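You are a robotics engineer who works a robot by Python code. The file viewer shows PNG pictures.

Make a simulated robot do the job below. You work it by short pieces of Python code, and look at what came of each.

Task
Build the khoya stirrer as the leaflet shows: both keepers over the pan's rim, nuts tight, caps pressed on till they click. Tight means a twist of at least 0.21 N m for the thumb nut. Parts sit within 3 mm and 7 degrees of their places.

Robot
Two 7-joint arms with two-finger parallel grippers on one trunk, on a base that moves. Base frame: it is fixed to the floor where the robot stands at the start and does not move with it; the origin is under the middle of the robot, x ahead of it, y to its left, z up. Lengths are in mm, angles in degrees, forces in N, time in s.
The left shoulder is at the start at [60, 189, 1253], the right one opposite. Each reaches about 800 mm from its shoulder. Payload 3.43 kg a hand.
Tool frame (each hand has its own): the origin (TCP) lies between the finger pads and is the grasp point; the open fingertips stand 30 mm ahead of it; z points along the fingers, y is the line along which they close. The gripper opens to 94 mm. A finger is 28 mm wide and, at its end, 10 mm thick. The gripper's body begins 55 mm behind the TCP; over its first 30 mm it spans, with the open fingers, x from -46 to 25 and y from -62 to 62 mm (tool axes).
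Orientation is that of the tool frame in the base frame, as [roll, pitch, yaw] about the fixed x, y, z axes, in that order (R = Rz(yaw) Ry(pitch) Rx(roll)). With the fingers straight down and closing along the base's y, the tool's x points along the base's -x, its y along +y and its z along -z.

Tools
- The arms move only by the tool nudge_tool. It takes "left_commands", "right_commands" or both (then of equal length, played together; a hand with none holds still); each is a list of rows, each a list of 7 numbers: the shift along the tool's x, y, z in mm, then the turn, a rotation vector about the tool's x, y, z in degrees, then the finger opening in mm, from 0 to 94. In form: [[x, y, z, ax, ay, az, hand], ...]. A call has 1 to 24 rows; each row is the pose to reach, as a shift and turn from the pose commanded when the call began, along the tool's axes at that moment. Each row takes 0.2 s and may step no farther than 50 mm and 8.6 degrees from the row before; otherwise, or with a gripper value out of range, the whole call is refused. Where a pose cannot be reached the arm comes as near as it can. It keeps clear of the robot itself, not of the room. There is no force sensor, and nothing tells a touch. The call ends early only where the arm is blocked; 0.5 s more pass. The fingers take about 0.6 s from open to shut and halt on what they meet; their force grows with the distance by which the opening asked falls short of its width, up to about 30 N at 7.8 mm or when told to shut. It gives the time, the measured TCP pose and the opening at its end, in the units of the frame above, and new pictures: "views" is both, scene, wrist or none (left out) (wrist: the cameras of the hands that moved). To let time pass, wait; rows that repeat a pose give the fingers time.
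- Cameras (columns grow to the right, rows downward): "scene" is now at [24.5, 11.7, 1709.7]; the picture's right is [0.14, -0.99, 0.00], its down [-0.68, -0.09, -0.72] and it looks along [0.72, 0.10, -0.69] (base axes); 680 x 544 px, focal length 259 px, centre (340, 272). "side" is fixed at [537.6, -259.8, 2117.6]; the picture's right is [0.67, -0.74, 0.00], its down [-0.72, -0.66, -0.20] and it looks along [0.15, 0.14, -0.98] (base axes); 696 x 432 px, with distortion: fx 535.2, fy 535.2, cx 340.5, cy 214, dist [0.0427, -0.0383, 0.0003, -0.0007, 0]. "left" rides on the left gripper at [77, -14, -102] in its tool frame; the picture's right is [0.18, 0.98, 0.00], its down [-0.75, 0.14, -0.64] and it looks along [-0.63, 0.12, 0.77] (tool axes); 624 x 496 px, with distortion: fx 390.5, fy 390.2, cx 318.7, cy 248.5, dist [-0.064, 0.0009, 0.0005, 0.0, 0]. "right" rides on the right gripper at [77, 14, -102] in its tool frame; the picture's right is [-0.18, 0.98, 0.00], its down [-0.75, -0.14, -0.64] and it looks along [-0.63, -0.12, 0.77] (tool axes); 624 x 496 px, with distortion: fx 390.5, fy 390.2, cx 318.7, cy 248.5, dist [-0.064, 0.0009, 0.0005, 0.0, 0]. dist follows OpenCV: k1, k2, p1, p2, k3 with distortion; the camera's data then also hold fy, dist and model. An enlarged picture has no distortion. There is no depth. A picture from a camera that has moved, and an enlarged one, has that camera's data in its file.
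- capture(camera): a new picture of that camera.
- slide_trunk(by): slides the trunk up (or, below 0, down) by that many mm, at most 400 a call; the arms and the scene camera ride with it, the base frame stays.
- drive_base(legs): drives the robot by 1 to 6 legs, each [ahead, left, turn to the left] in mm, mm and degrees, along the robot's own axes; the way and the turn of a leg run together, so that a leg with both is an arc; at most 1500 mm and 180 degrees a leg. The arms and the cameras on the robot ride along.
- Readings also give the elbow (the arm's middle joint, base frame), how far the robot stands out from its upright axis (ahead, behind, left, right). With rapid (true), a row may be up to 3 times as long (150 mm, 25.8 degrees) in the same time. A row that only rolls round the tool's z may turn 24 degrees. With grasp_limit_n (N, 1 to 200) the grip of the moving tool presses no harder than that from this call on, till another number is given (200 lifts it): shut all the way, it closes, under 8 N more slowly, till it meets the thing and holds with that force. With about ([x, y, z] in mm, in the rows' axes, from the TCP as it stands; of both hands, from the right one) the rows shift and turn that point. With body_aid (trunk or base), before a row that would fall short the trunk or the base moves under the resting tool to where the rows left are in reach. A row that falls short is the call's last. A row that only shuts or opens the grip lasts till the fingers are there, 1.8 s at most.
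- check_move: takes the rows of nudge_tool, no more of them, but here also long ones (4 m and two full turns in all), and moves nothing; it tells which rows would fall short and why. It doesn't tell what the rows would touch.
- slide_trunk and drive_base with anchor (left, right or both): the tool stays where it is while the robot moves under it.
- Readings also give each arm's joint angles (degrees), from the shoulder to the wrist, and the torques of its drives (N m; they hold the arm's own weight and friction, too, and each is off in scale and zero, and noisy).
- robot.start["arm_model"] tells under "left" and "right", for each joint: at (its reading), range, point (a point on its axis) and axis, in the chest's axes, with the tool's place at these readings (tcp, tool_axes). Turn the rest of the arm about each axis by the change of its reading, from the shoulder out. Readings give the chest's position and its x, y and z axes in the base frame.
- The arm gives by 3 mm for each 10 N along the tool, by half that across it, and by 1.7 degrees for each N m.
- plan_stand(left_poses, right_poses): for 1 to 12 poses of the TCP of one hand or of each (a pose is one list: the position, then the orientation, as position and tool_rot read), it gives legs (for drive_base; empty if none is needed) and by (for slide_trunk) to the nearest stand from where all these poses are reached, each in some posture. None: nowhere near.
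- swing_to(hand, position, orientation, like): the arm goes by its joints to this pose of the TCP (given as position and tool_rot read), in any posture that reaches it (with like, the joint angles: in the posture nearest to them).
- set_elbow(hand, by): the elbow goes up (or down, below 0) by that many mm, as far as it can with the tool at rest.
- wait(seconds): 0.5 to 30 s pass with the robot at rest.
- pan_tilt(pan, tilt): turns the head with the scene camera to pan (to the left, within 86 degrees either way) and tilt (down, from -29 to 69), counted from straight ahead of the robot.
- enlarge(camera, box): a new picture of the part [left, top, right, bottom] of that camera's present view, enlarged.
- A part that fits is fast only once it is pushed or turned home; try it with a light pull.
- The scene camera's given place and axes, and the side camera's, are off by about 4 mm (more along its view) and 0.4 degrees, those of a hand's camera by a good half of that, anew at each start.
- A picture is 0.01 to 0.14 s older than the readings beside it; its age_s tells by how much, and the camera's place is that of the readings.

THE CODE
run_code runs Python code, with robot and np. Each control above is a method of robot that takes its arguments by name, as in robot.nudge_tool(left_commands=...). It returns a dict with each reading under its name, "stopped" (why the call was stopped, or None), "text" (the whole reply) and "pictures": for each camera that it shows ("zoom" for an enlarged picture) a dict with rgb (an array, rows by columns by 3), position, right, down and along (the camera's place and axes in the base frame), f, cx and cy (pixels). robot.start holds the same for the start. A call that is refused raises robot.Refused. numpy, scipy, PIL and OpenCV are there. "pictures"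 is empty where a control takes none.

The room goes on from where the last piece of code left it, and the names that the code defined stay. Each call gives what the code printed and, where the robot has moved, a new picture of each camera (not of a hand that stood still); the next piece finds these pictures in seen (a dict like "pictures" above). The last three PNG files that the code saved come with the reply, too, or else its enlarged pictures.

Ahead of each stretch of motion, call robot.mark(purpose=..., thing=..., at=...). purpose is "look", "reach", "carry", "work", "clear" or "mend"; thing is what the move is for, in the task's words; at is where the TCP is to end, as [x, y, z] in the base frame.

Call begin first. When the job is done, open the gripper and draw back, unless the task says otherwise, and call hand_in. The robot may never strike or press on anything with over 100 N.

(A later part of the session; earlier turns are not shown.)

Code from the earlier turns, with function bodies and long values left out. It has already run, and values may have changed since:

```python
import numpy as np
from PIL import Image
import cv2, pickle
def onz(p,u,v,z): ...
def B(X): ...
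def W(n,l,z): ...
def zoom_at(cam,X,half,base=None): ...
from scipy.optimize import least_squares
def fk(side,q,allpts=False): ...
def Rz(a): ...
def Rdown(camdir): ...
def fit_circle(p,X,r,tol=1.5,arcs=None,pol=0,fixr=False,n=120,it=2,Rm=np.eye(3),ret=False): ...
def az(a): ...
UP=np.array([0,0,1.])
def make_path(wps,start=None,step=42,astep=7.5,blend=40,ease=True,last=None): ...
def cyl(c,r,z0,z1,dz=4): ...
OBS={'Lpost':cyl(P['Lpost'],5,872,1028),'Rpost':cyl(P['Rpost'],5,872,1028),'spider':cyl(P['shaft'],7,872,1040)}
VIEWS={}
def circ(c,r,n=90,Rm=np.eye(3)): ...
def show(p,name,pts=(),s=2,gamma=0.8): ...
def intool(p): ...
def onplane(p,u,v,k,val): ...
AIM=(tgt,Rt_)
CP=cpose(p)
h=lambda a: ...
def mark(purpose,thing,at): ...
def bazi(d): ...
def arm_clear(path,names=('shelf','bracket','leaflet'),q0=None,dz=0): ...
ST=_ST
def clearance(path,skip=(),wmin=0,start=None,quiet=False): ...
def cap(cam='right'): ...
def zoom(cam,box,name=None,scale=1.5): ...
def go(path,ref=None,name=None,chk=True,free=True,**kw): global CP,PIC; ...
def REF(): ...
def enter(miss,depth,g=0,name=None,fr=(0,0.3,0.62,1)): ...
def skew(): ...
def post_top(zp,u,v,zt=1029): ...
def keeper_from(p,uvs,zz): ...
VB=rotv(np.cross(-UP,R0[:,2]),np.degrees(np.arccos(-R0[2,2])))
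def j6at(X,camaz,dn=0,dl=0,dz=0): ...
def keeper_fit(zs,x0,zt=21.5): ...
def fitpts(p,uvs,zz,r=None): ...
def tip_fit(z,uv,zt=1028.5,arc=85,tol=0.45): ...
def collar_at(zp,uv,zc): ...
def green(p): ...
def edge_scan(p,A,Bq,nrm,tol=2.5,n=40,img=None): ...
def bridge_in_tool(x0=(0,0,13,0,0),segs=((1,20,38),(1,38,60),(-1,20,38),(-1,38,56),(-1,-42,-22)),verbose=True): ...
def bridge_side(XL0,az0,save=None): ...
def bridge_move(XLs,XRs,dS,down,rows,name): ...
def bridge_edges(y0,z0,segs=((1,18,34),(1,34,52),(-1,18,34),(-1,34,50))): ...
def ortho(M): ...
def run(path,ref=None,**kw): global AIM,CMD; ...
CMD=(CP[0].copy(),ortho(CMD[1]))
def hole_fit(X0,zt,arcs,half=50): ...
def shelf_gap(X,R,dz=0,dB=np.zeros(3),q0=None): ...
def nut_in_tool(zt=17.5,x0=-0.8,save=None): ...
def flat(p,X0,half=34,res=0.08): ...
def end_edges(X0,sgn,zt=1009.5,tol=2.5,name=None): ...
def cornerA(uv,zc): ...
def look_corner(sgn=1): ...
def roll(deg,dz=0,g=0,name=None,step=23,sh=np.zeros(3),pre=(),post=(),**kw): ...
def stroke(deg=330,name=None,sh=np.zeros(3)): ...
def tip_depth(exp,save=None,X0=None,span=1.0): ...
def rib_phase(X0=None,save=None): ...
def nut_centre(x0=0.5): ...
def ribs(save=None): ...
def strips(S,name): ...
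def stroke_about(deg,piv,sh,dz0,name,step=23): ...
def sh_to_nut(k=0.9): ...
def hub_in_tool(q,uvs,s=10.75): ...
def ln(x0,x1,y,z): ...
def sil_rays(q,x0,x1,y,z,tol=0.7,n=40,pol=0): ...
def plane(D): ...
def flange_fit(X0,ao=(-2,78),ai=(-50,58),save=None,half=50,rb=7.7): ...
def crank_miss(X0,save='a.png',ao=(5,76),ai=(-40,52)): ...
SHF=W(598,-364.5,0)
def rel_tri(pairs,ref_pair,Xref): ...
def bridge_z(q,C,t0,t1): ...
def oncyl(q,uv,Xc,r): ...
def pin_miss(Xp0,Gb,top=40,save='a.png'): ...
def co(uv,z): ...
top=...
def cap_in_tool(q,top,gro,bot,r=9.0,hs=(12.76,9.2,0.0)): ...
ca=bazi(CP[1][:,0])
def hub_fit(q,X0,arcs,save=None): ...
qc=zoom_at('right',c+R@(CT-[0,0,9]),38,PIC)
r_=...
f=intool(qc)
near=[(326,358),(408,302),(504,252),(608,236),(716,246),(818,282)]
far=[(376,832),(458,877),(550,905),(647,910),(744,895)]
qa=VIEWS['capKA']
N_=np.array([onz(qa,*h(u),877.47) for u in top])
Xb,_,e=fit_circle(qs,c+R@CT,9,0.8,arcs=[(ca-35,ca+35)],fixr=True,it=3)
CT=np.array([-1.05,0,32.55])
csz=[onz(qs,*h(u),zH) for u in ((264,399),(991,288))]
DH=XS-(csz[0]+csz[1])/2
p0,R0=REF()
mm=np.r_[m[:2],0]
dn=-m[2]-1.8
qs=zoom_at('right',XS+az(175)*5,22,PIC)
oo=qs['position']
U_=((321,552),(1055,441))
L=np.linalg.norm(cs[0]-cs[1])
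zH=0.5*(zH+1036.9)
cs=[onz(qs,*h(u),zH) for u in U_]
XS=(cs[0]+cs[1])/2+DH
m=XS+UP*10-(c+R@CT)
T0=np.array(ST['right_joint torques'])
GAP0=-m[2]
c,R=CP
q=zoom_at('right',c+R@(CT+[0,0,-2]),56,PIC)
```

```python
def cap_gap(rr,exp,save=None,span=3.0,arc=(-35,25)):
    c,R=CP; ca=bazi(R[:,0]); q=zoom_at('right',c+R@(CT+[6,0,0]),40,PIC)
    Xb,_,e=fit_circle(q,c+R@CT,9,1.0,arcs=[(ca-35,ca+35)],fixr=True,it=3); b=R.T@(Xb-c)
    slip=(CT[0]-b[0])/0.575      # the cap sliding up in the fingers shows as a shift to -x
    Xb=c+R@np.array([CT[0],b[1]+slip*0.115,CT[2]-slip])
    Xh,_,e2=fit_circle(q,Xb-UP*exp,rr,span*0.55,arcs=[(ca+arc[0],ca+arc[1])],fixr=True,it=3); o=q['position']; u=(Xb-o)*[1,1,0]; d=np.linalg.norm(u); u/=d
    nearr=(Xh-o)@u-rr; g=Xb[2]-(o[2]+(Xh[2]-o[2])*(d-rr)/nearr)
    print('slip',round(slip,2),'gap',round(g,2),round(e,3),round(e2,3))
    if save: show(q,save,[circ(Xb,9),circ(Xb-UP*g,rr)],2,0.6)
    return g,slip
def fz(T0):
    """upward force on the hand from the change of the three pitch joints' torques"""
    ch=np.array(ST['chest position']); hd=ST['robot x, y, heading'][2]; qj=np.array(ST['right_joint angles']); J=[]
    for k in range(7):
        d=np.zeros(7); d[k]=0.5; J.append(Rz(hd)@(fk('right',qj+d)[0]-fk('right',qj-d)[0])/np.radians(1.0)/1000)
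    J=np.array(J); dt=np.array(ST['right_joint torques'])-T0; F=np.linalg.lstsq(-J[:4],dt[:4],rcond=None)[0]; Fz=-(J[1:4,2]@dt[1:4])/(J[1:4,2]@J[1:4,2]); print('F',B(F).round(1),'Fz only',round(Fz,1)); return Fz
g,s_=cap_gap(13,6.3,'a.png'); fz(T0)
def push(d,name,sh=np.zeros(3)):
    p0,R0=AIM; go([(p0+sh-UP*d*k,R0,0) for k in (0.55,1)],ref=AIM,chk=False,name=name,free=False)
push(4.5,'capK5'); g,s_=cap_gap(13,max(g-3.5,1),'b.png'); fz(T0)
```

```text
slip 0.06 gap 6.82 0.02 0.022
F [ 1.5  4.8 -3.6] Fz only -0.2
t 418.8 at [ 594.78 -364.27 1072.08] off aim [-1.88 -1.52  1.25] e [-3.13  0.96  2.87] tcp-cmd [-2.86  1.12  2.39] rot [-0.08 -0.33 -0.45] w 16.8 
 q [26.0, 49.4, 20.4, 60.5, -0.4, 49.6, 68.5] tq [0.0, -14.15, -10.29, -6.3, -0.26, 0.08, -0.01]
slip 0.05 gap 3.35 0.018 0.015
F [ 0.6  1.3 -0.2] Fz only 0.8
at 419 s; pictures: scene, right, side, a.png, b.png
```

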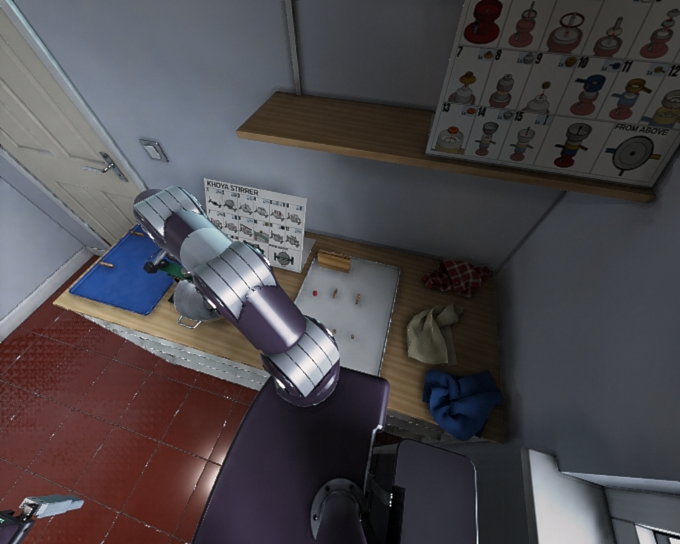

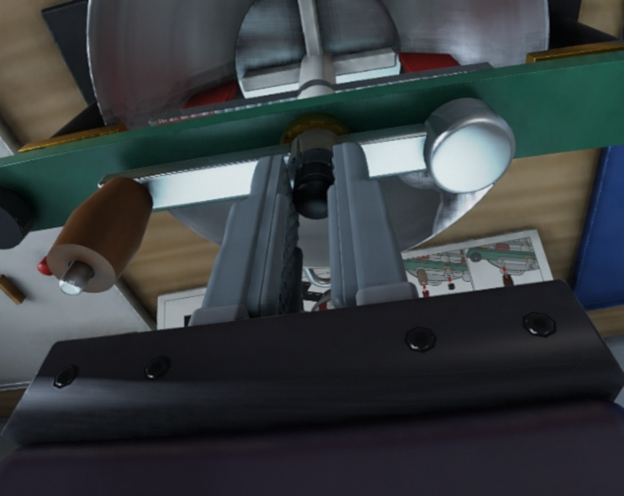

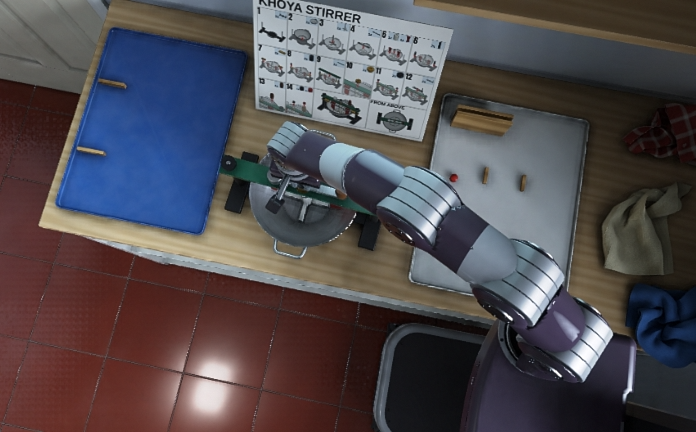

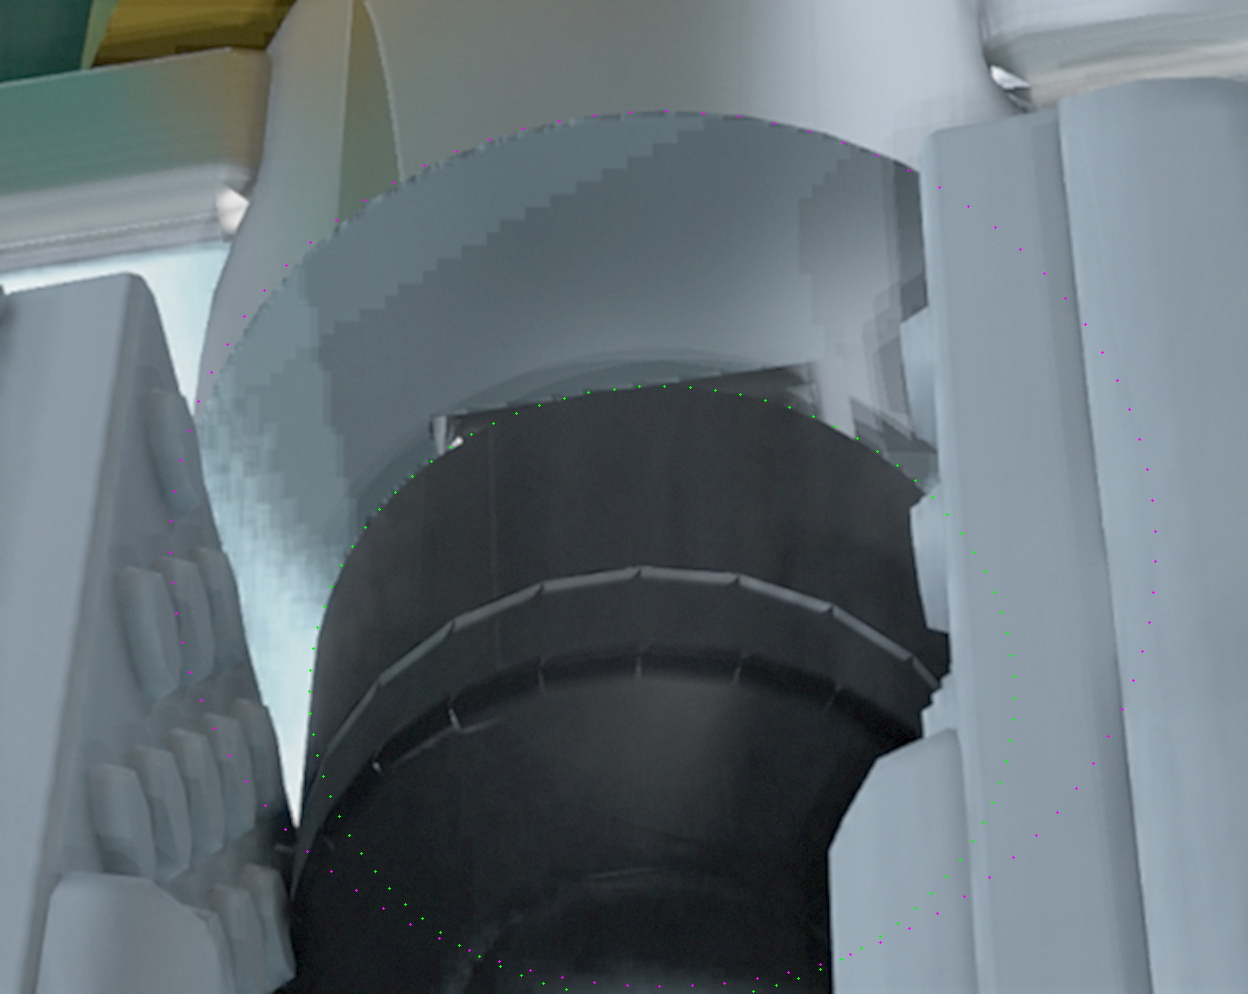

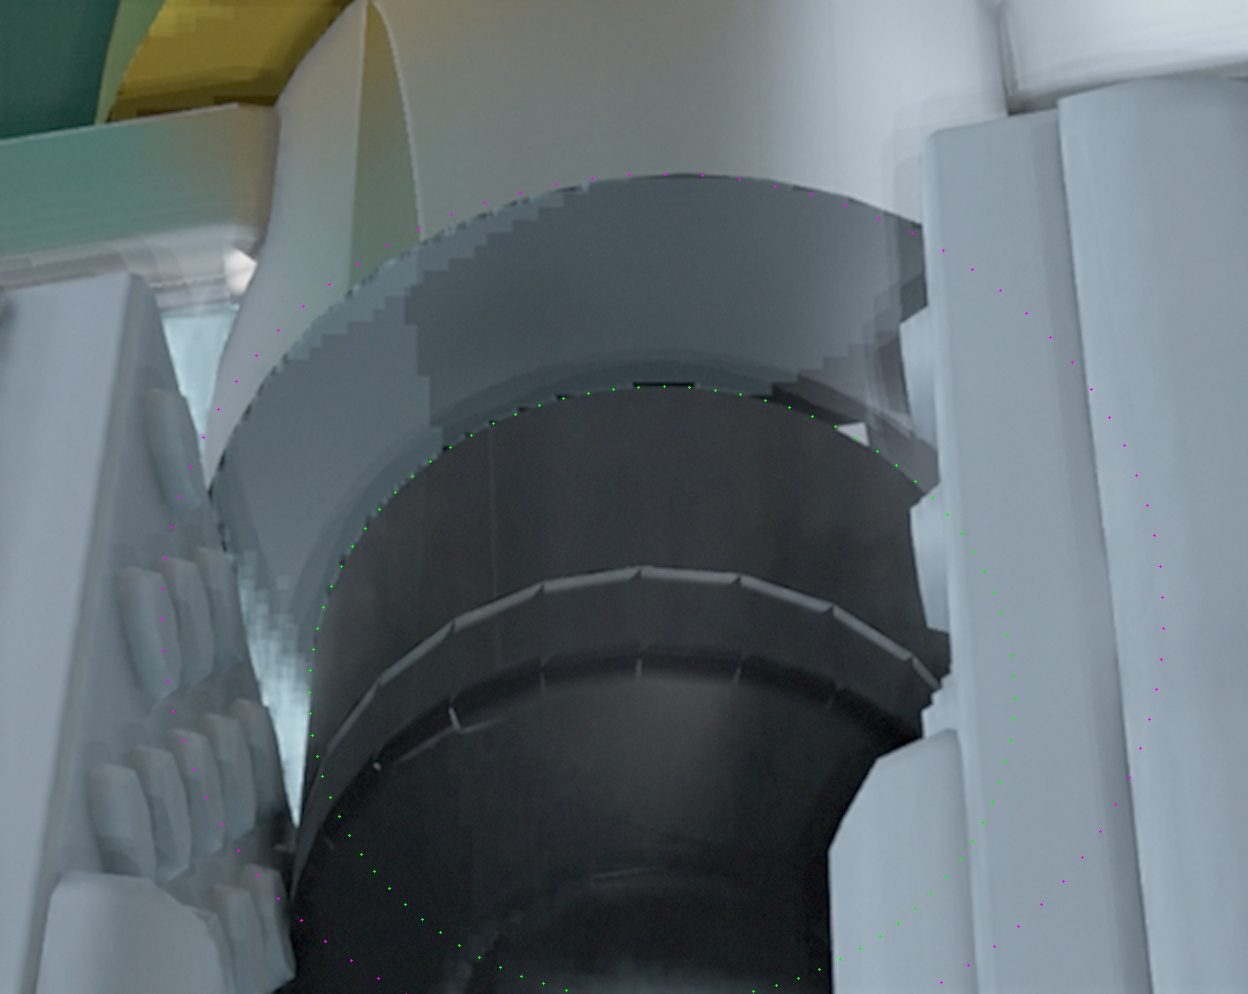

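```python
push(3.0,'capK6',CP[1]@np.array([0.2,0.25,0])); g,s_=cap_gap(13,max(g-2,1),'b.png'); fz(T0)
```

```text
t 419.5 at [ 595.36 -364.27 1072.64] off aim [-1.12 -1.79  4.81] e [-2.37  0.7   6.43] tcp-cmd [-3.97  0.47  4.89] rot [-0.25 -0.48 -0.46] w 16.8 
 q [26.0, 49.6, 20.4, 60.3, -0.4, 49.3, 68.6] tq [0.32, -9.8, -6.59, -3.22, -0.32, 0.06, -0.03]
slip 0.05 gap 2.2 0.024 0.01
F [1.9 5.3 6.2] Fz only 10.1
at 420 s; pictures: scene, side, b.png
```

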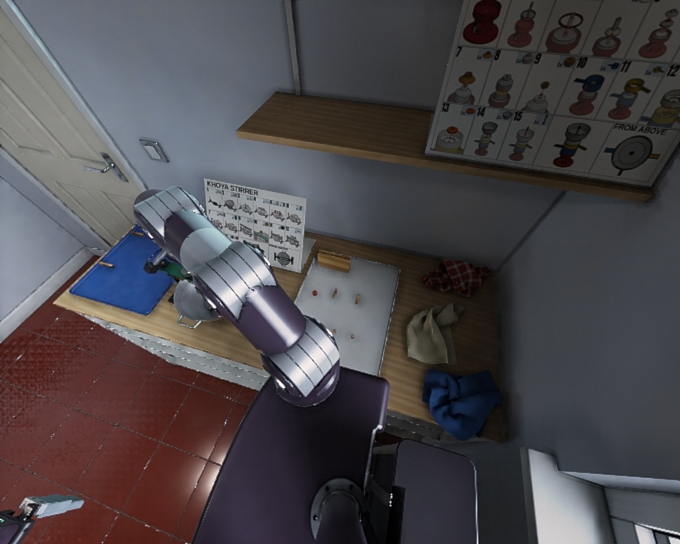

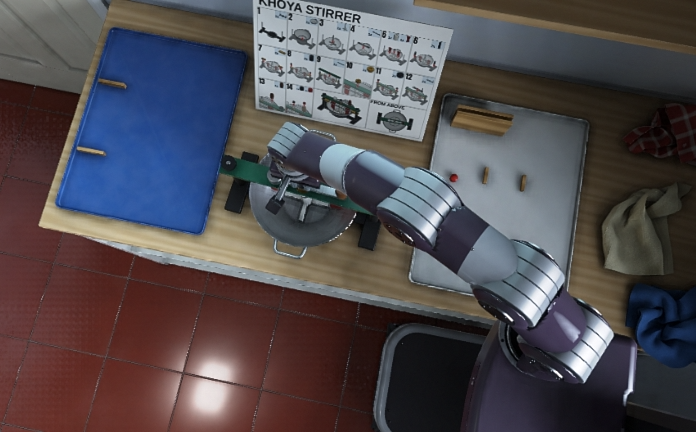

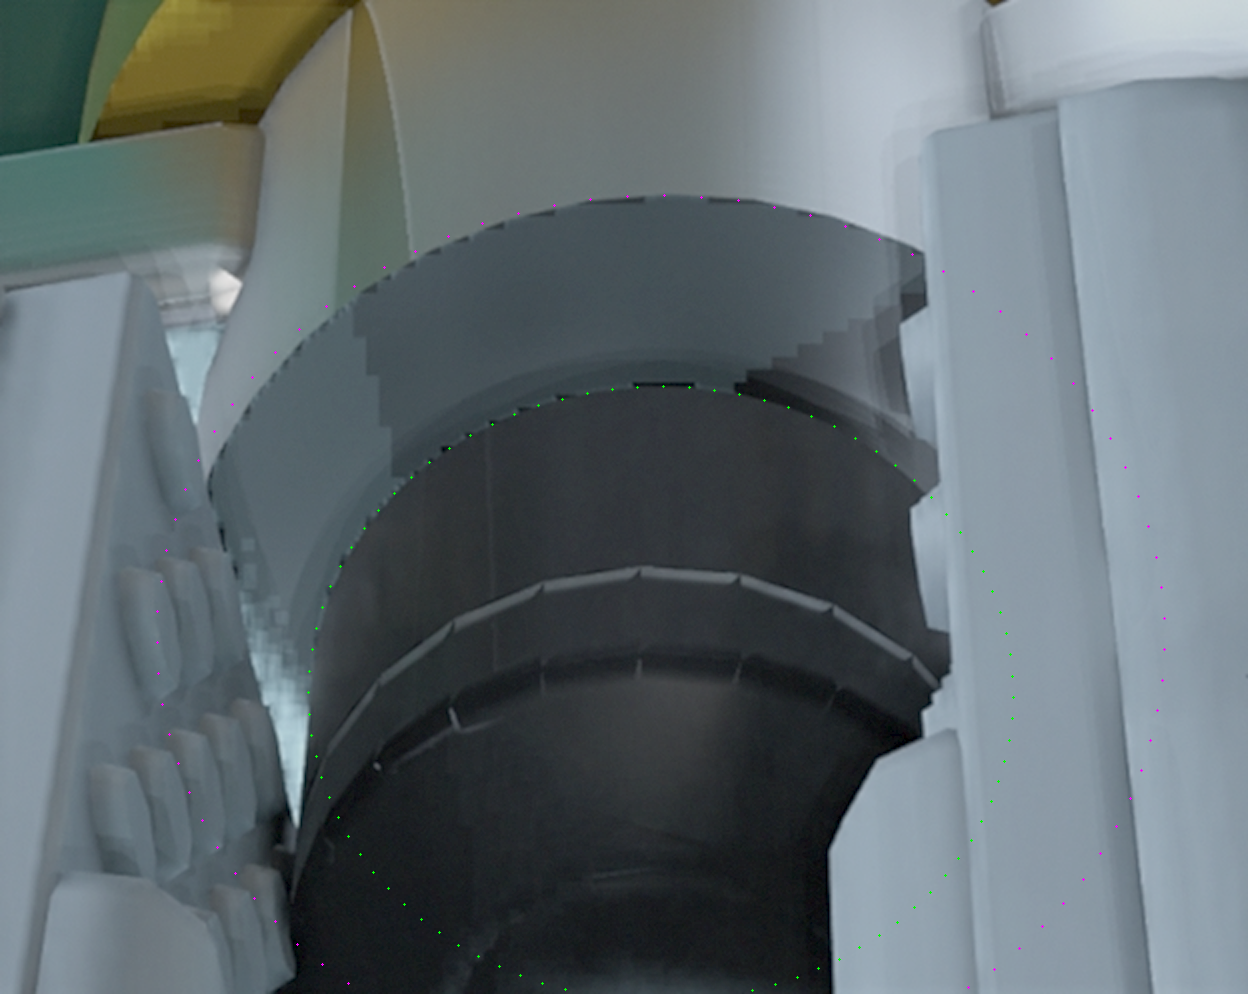

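```python
push(2.0,'capK7'); g,s_=cap_gap(13,1.2,'b.png'); fz(T0)
```

```text
t 420.1 at [ 594.34 -363.63 1072.18] off aim [-2.14 -1.15  6.35] e [-3.38  1.34  7.97] tcp-cmd [-2.91  2.4   5.79] rot [-0.14 -0.34 -0.38] w 16.8 
 q [26.0, 50.0, 20.2, 59.9, -0.4, 49.5, 68.5] tq [1.52, -9.15, -5.89, -2.88, -0.5, -0.24, -0.07]
slip 0.06 gap 0.37 0.023 0.016
F [-0.1  6.6  7.4] Fz only 11.6
at 420 s; pictures: scene, side, b.png
```

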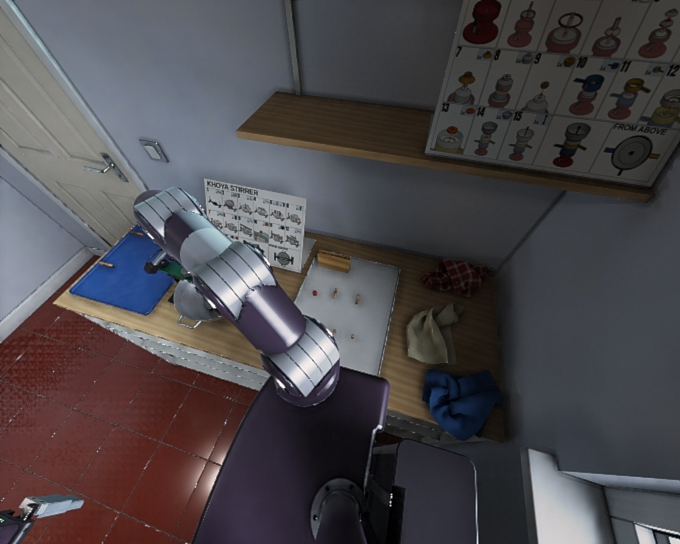

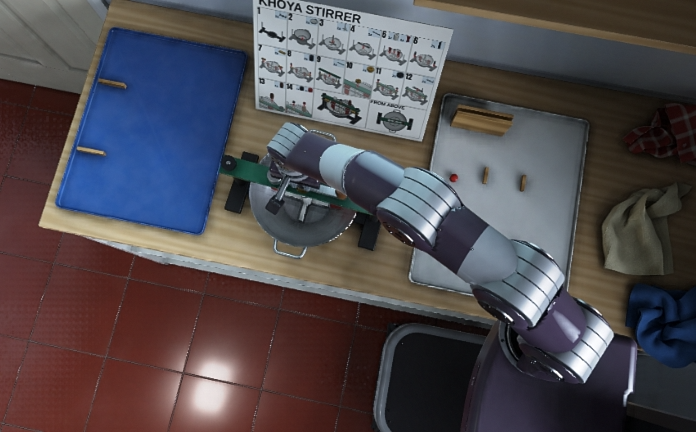

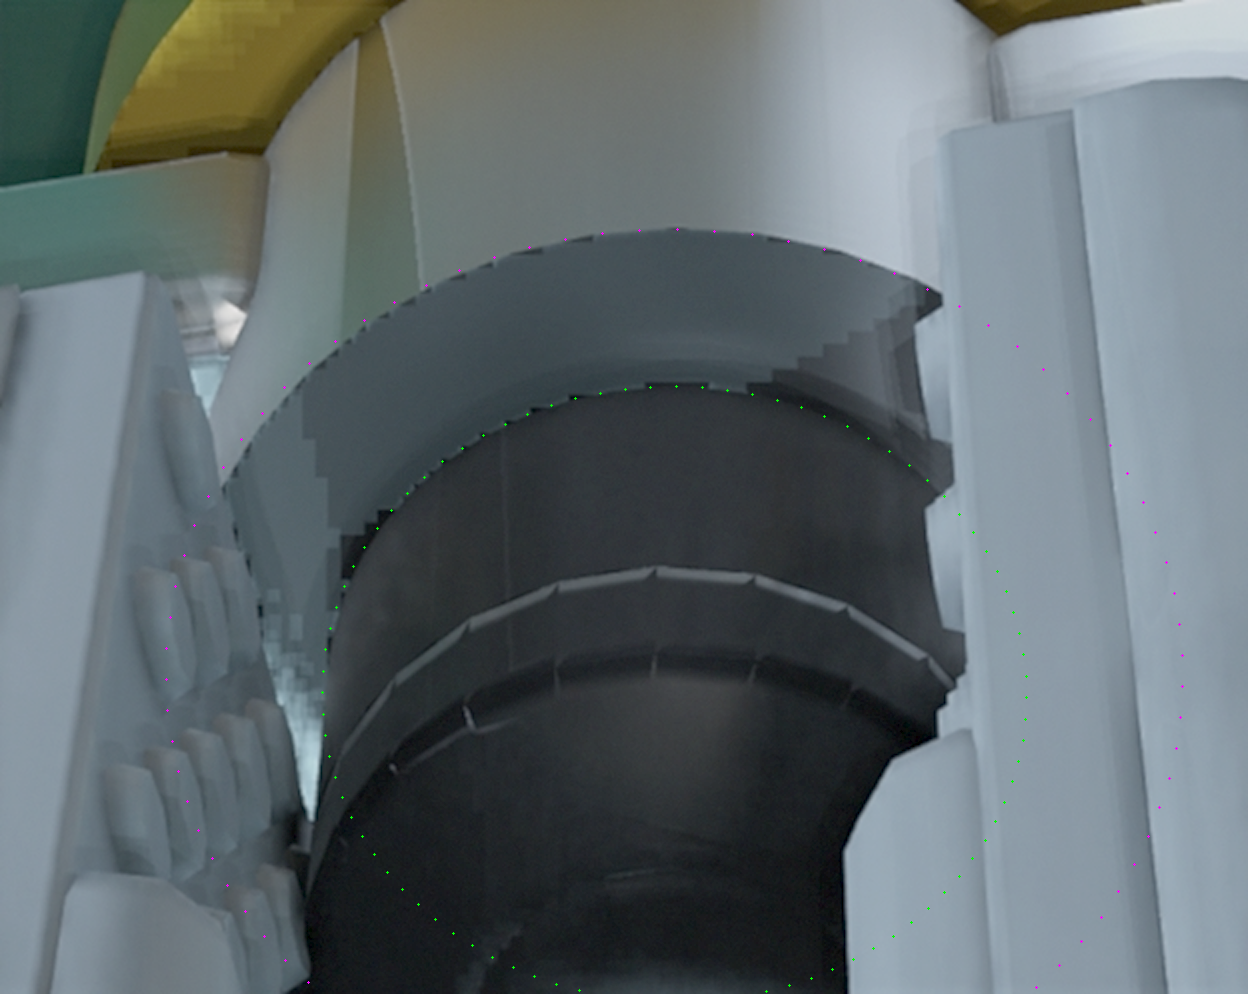

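```python
push(2.8,'capK8'); g,s_=cap_gap(13,0.5,'b.png'); fz(T0)
```

```text
t 420.6 at [ 594.34 -363.56 1072.12] off aim [-2.13 -1.08  9.09] e [-3.38  1.41 10.71] tcp-cmd [-2.86  2.49  8.49] rot [-0.12 -0.37 -0.36] w 16.8 
 q [26.0, 50.3, 20.1, 59.6, -0.4, 49.7, 68.5] tq [0.52, -7.38, -4.67, -2.08, -0.44, -0.34, -0.04]
slip 0.05 gap 0.51 0.031 0.013
F [ 1.7  5.7 10.8] Fz only 14.9
at 421 s; pictures: scene, side, b.png
```

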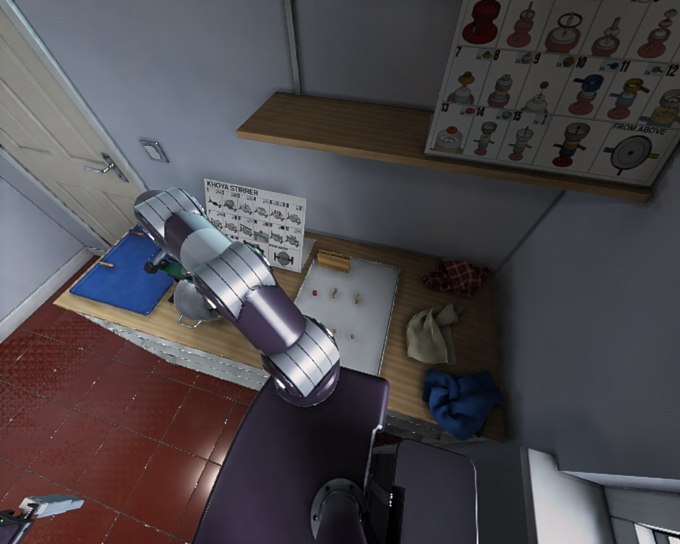

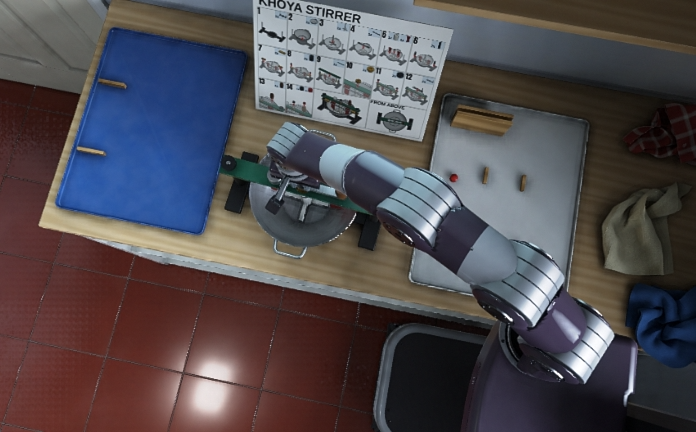

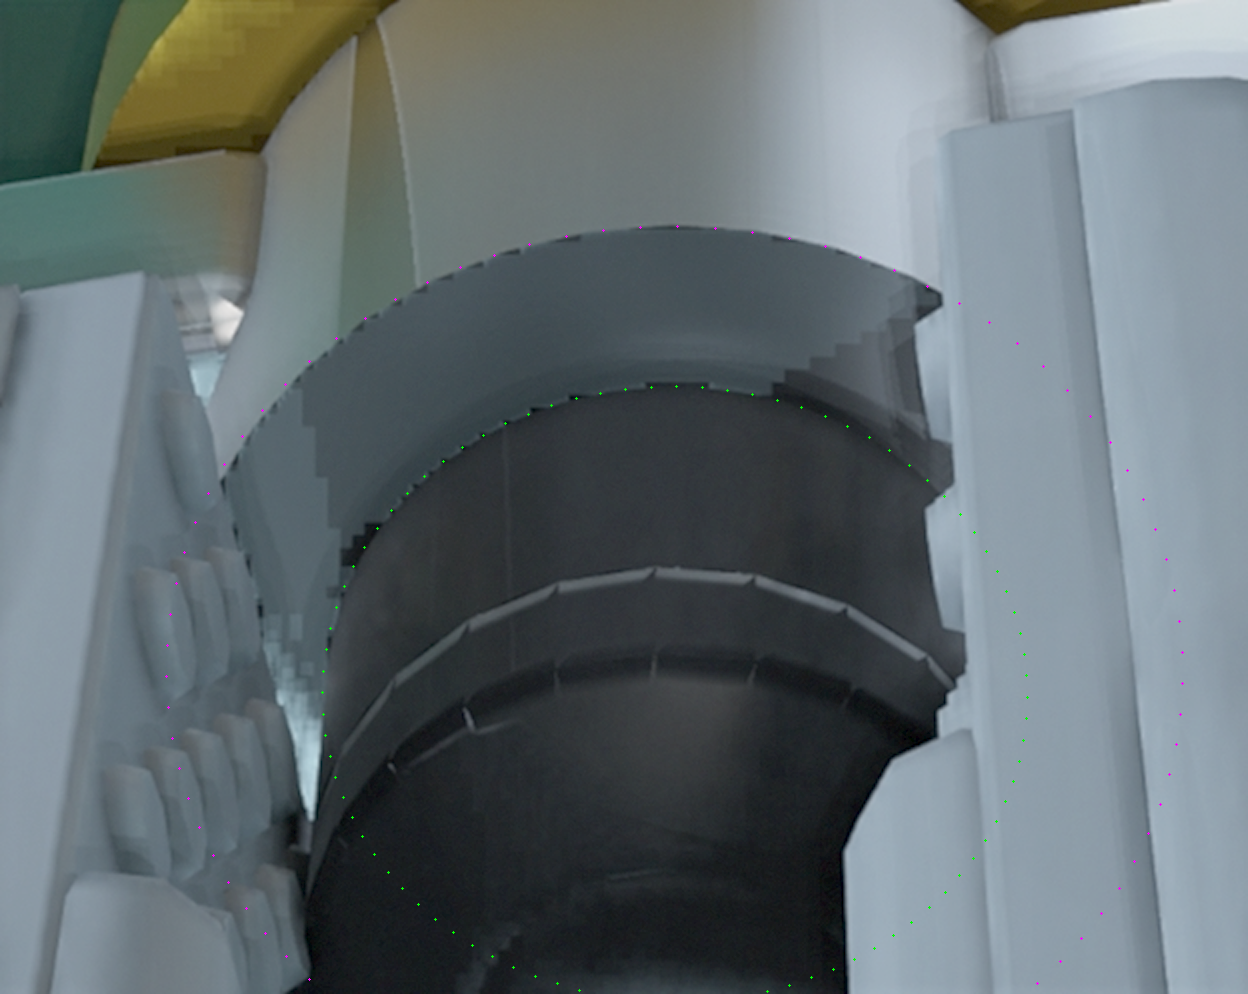

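```python
qpad0=zoom('right',[220,0,420,159])
p0,R0=AIM; go([(p0+UP*d,R0,0) for d in (4.0,7.2)],ref=AIM,chk=False,name='capKpull',free=False)
g,s_=cap_gap(13,1.0,'b.png'); fz(T0)
qpad1=zoom('right',[220,0,420,159]); Image.fromarray(np.hstack([show(qpad0,None,[],1),show(qpad1,None,[],1)])).save('a.png')
```

```text
t 421.2 at [ 595.33 -363.46 1071.19] off aim [-1.15 -0.98  0.96] e [-2.4   1.51  2.58] tcp-cmd [-2.86  2.49  1.39] rot [-0.06 -0.33 -0.37] w 16.8 
 q [25.9, 49.7, 20.3, 60.2, -0.4, 49.6, 68.6] tq [0.68, -13.77, -9.08, -5.26, -0.19, 0.06, -0.08]
slip 0.03 gap 0.48 0.032 0.013
F [ 1.1  5.3 -1. ] Fz only 2.7
at 421 s; pictures: scene, side, b.png, a.png
```

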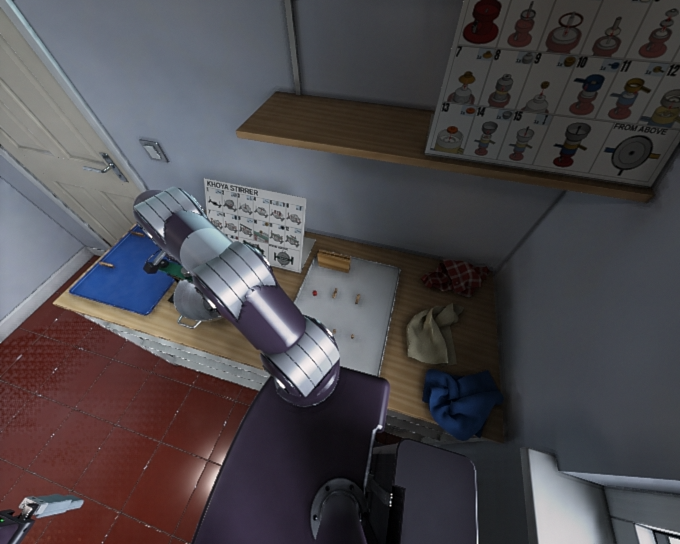

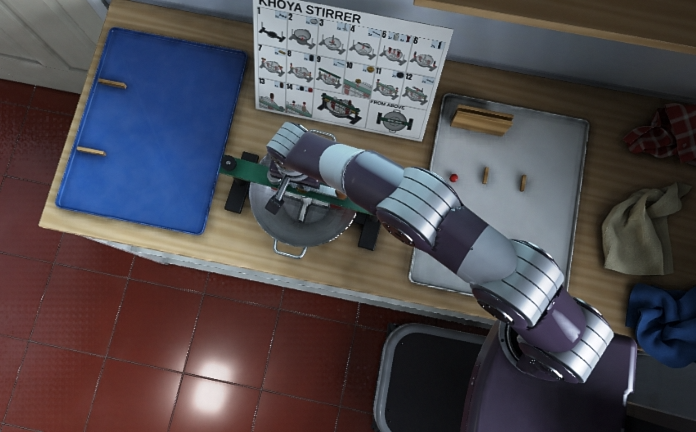

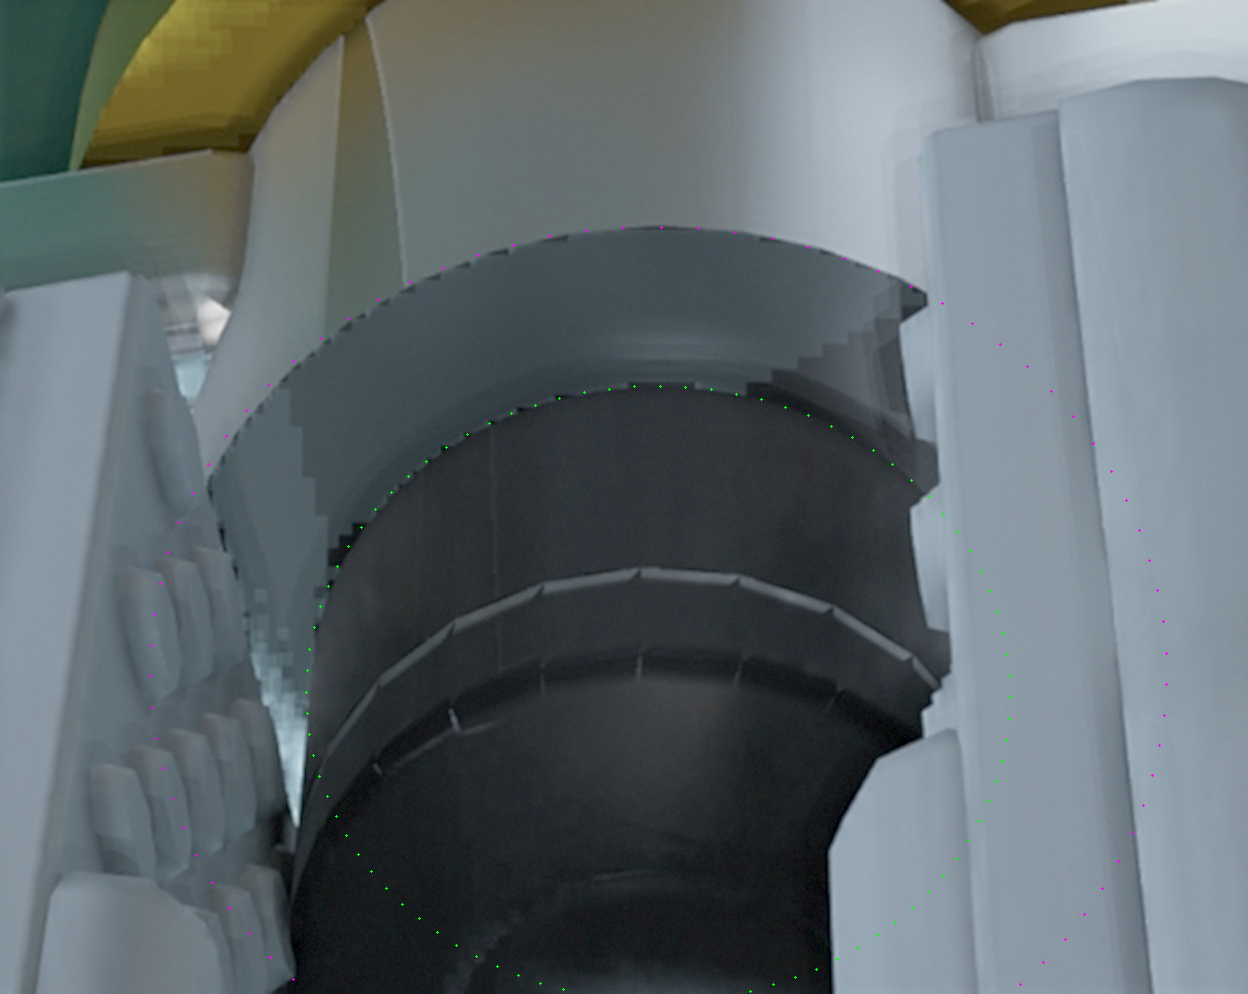

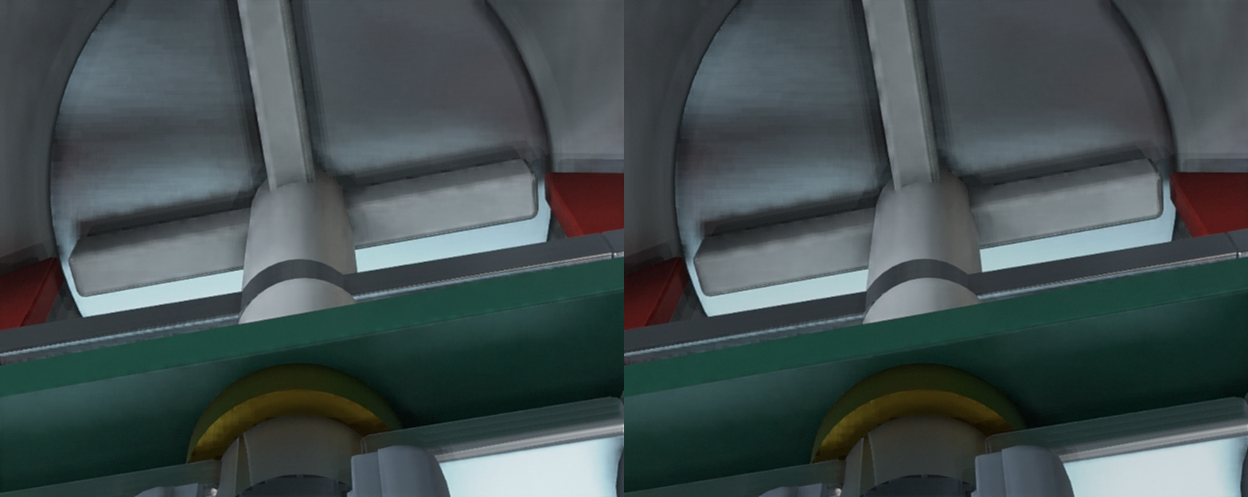

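```python
p0,R0=AIM; go([(p0+UP*d,R0,0) for d in (2.6,)],ref=AIM,chk=False,name='capKpull2',free=False)
g,s_=cap_gap(13,1.2,'b.png'); fz(T0)
qpad1=zoom('right',[220,0,420,159]); Image.fromarray(np.hstack([show(qpad0,None,[],1),show(qpad1,None,[],1)])).save('a.png')
def shift_of(a,b,box):
    x0,y0,x1,y1=box; A_=a['rgb'].astype(np.float32).mean(2); B_=b['rgb'].astype(np.float32).mean(2); w=np.eye(2,3,dtype=np.float32)
    cv2.findTransformECC(A_[y0:y1,x0:x1].copy(),B_[y0:y1,x0:x1].copy(),w,cv2.MOTION_TRANSLATION,(3,100,1e-6),None,3); return w[:,2].round(2)
for nm,box in (('collar',(235,235,365,315)),('bush',(180,350,420,420)),('pan floor edge',(30,20,120,200)),('paddle end',(490,140,545,230))): print(nm,shift_of(qpad0,qpad1,box))
```

```text
t 421.9 at [ 595.76 -363.59 1071.68] off aim [-0.72 -1.11 -1.15] e [-1.96  1.38  0.47] tcp-cmd [-2.54  2.05 -1.21] rot [ 0.08 -0.23 -0.39] w 16.8 
 q [25.9, 49.6, 20.3, 60.3, -0.4, 49.7, 68.7] tq [-0.01, -15.34, -11.31, -7.26, -0.1, -0.12, -0.05]
slip 0.05 gap 1.14 0.02 0.013
F [-0.  -0.1 -1.8] Fz only -1.9
collar [ 2.19 -0.36]
bush [ 3.73 -2.75]
pan floor edge [ 5.33 -0.45]
paddle end [2.97 0.16]
at 422 s; pictures: scene, side, b.png, a.png
```

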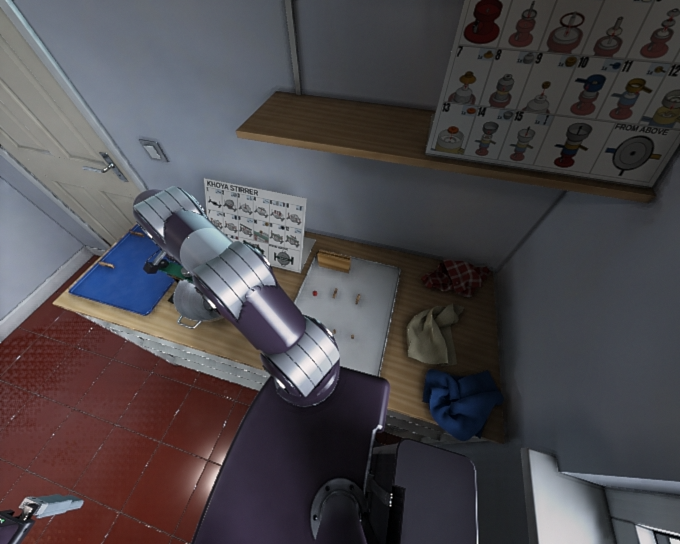

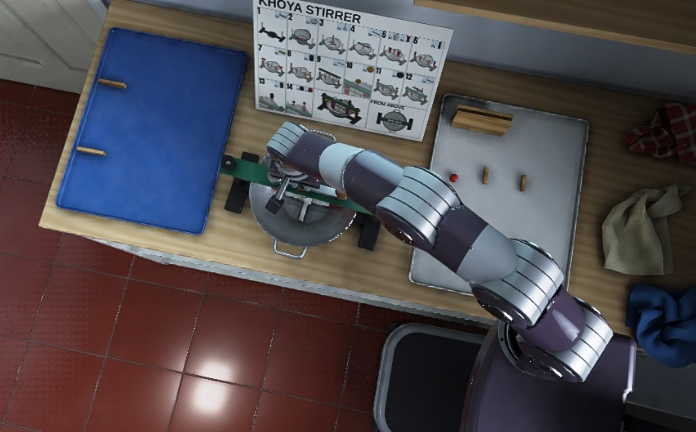

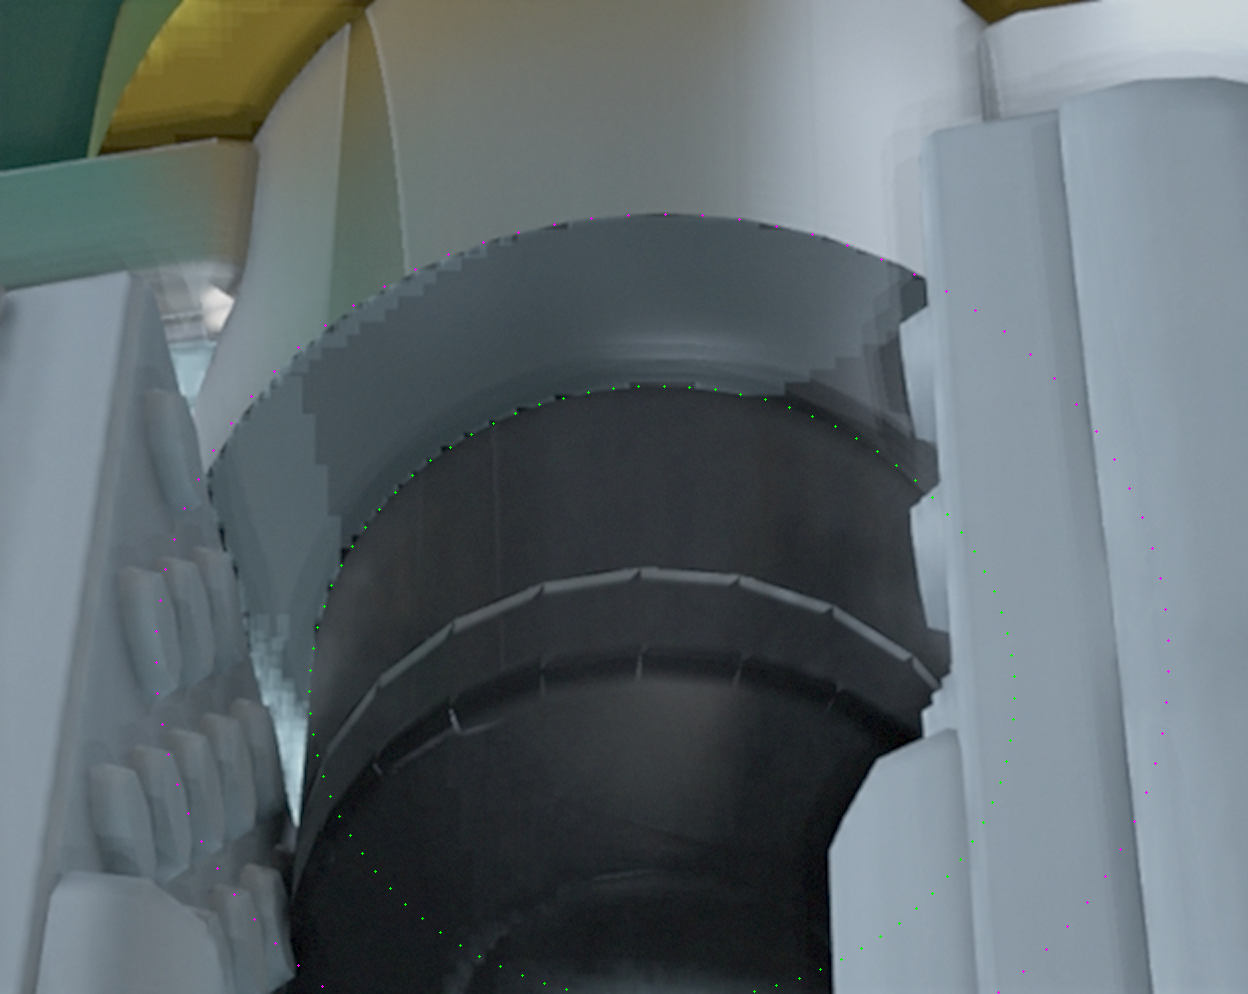

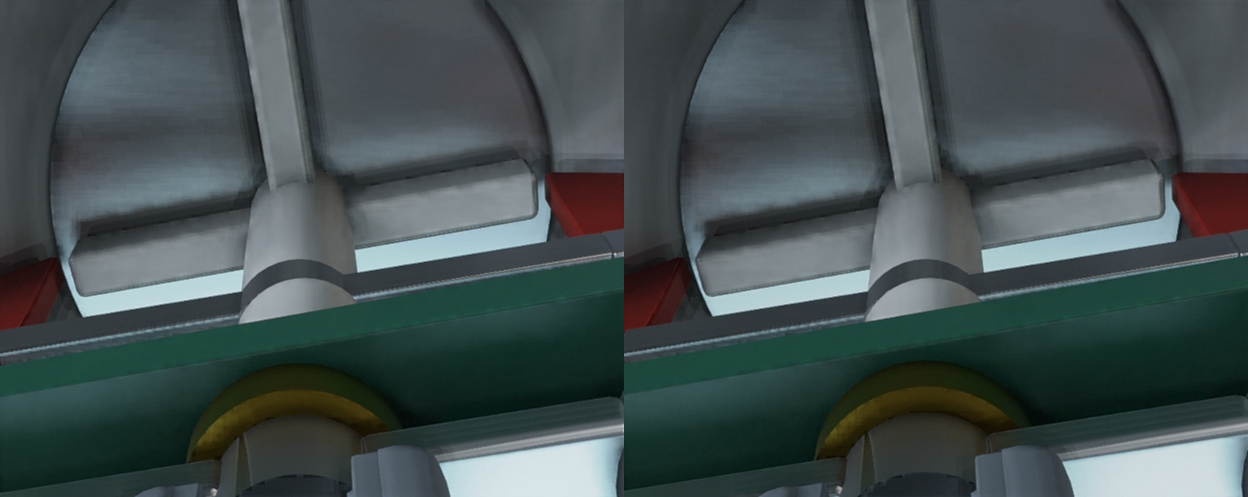

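```python
OBS['capKon']=cyl(SHF,9,1036,1053)
qa=VIEWS['capRA']; X_,r_,e_=fitpts(qa,[(265,287),(330,273),(420,293),(500,350),(550,415),(552,455)],865,9); print('capR from earlier',B(X_),e_)
Rr=VB@Rdown(177); Hr=W(718.5,-697,928)
p0,R0=REF()
pa=[(p0-UP*2.2,R0,0),(p0-UP*2.2,R0,32),(p0+UP*9,R0,32)]
pa+=make_path([(p0+UP*50,R0,32),(W(660,-420,1112),R0,32),(W(712,-620,1040),Rr,32),(Hr+UP*40,Rr,32),(Hr,Rr,32)],start=pa[-1],blend=26,step=42)
print(len(pa),[B(p).round().tolist() for p,R,g in pa][3:8]); clearance(pa[4:],start=pa[3]); arm_clear(pa)
mark('reach','red cap',Hr-UP*31); go(pa,ref=REF(),name='capRhover')
q=zoom_at('right',W(718.5,-697,874),45,PIC); VIEWS['capRB']=q; show(q,'a.png',[],2,0.6)
pd=cap('side'); z1=zoom_at('side',W(596,-390,1000),60,pd); VIEWS['side14']=z1; show(z1,'b.png',[],2)
ps=cap('scene'); z2=zoom_at('scene',W(594,-410,1045),36,ps); VIEWS['scene14']=z2; show(z2,'c.png',[],2)
```

```text
capR from earlier [ 719.52 -697.61  865.  ] 0.28101398190996285
16 [[596.0, -364.0, 1103.0], [620.0, -385.0, 1118.0], [650.0, -413.0, 1113.0], [667.0, -447.0, 1102.0], [677.0, -484.0, 1089.0]]
hand {'capR': (14.4, 'f1', 11), 'gripon': (24.6, 'f2', 1), 'capKon': (23.9, 'f1', 0)}
arm {'shelf': (85, 13), 'bracket': (126, 10), 'leaflet': (141, 15)} ik err 0.0 q end [70. 45. 42. 80. -0. 14. 24.] j6 14.0 54.0 j7 24.0 69.0
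t 425.7 at [ 723.38 -696.72  929.08] off aim [4.88 0.28 1.08] e [2.92 1.66 2.6 ] tcp-cmd [1.03 1.19 1.77] rot [ 0.08  0.18 -0.05] w 32.1 
 q [70.2, 44.9, 41.4, 79.5, -0.4, 14.3, 23.5] tq [-0.29, -12.48, -7.65, -2.56, -0.12, -0.06, -0.01]
at 426 s; pictures: scene, right, side, a.png, b.png, c.png
```

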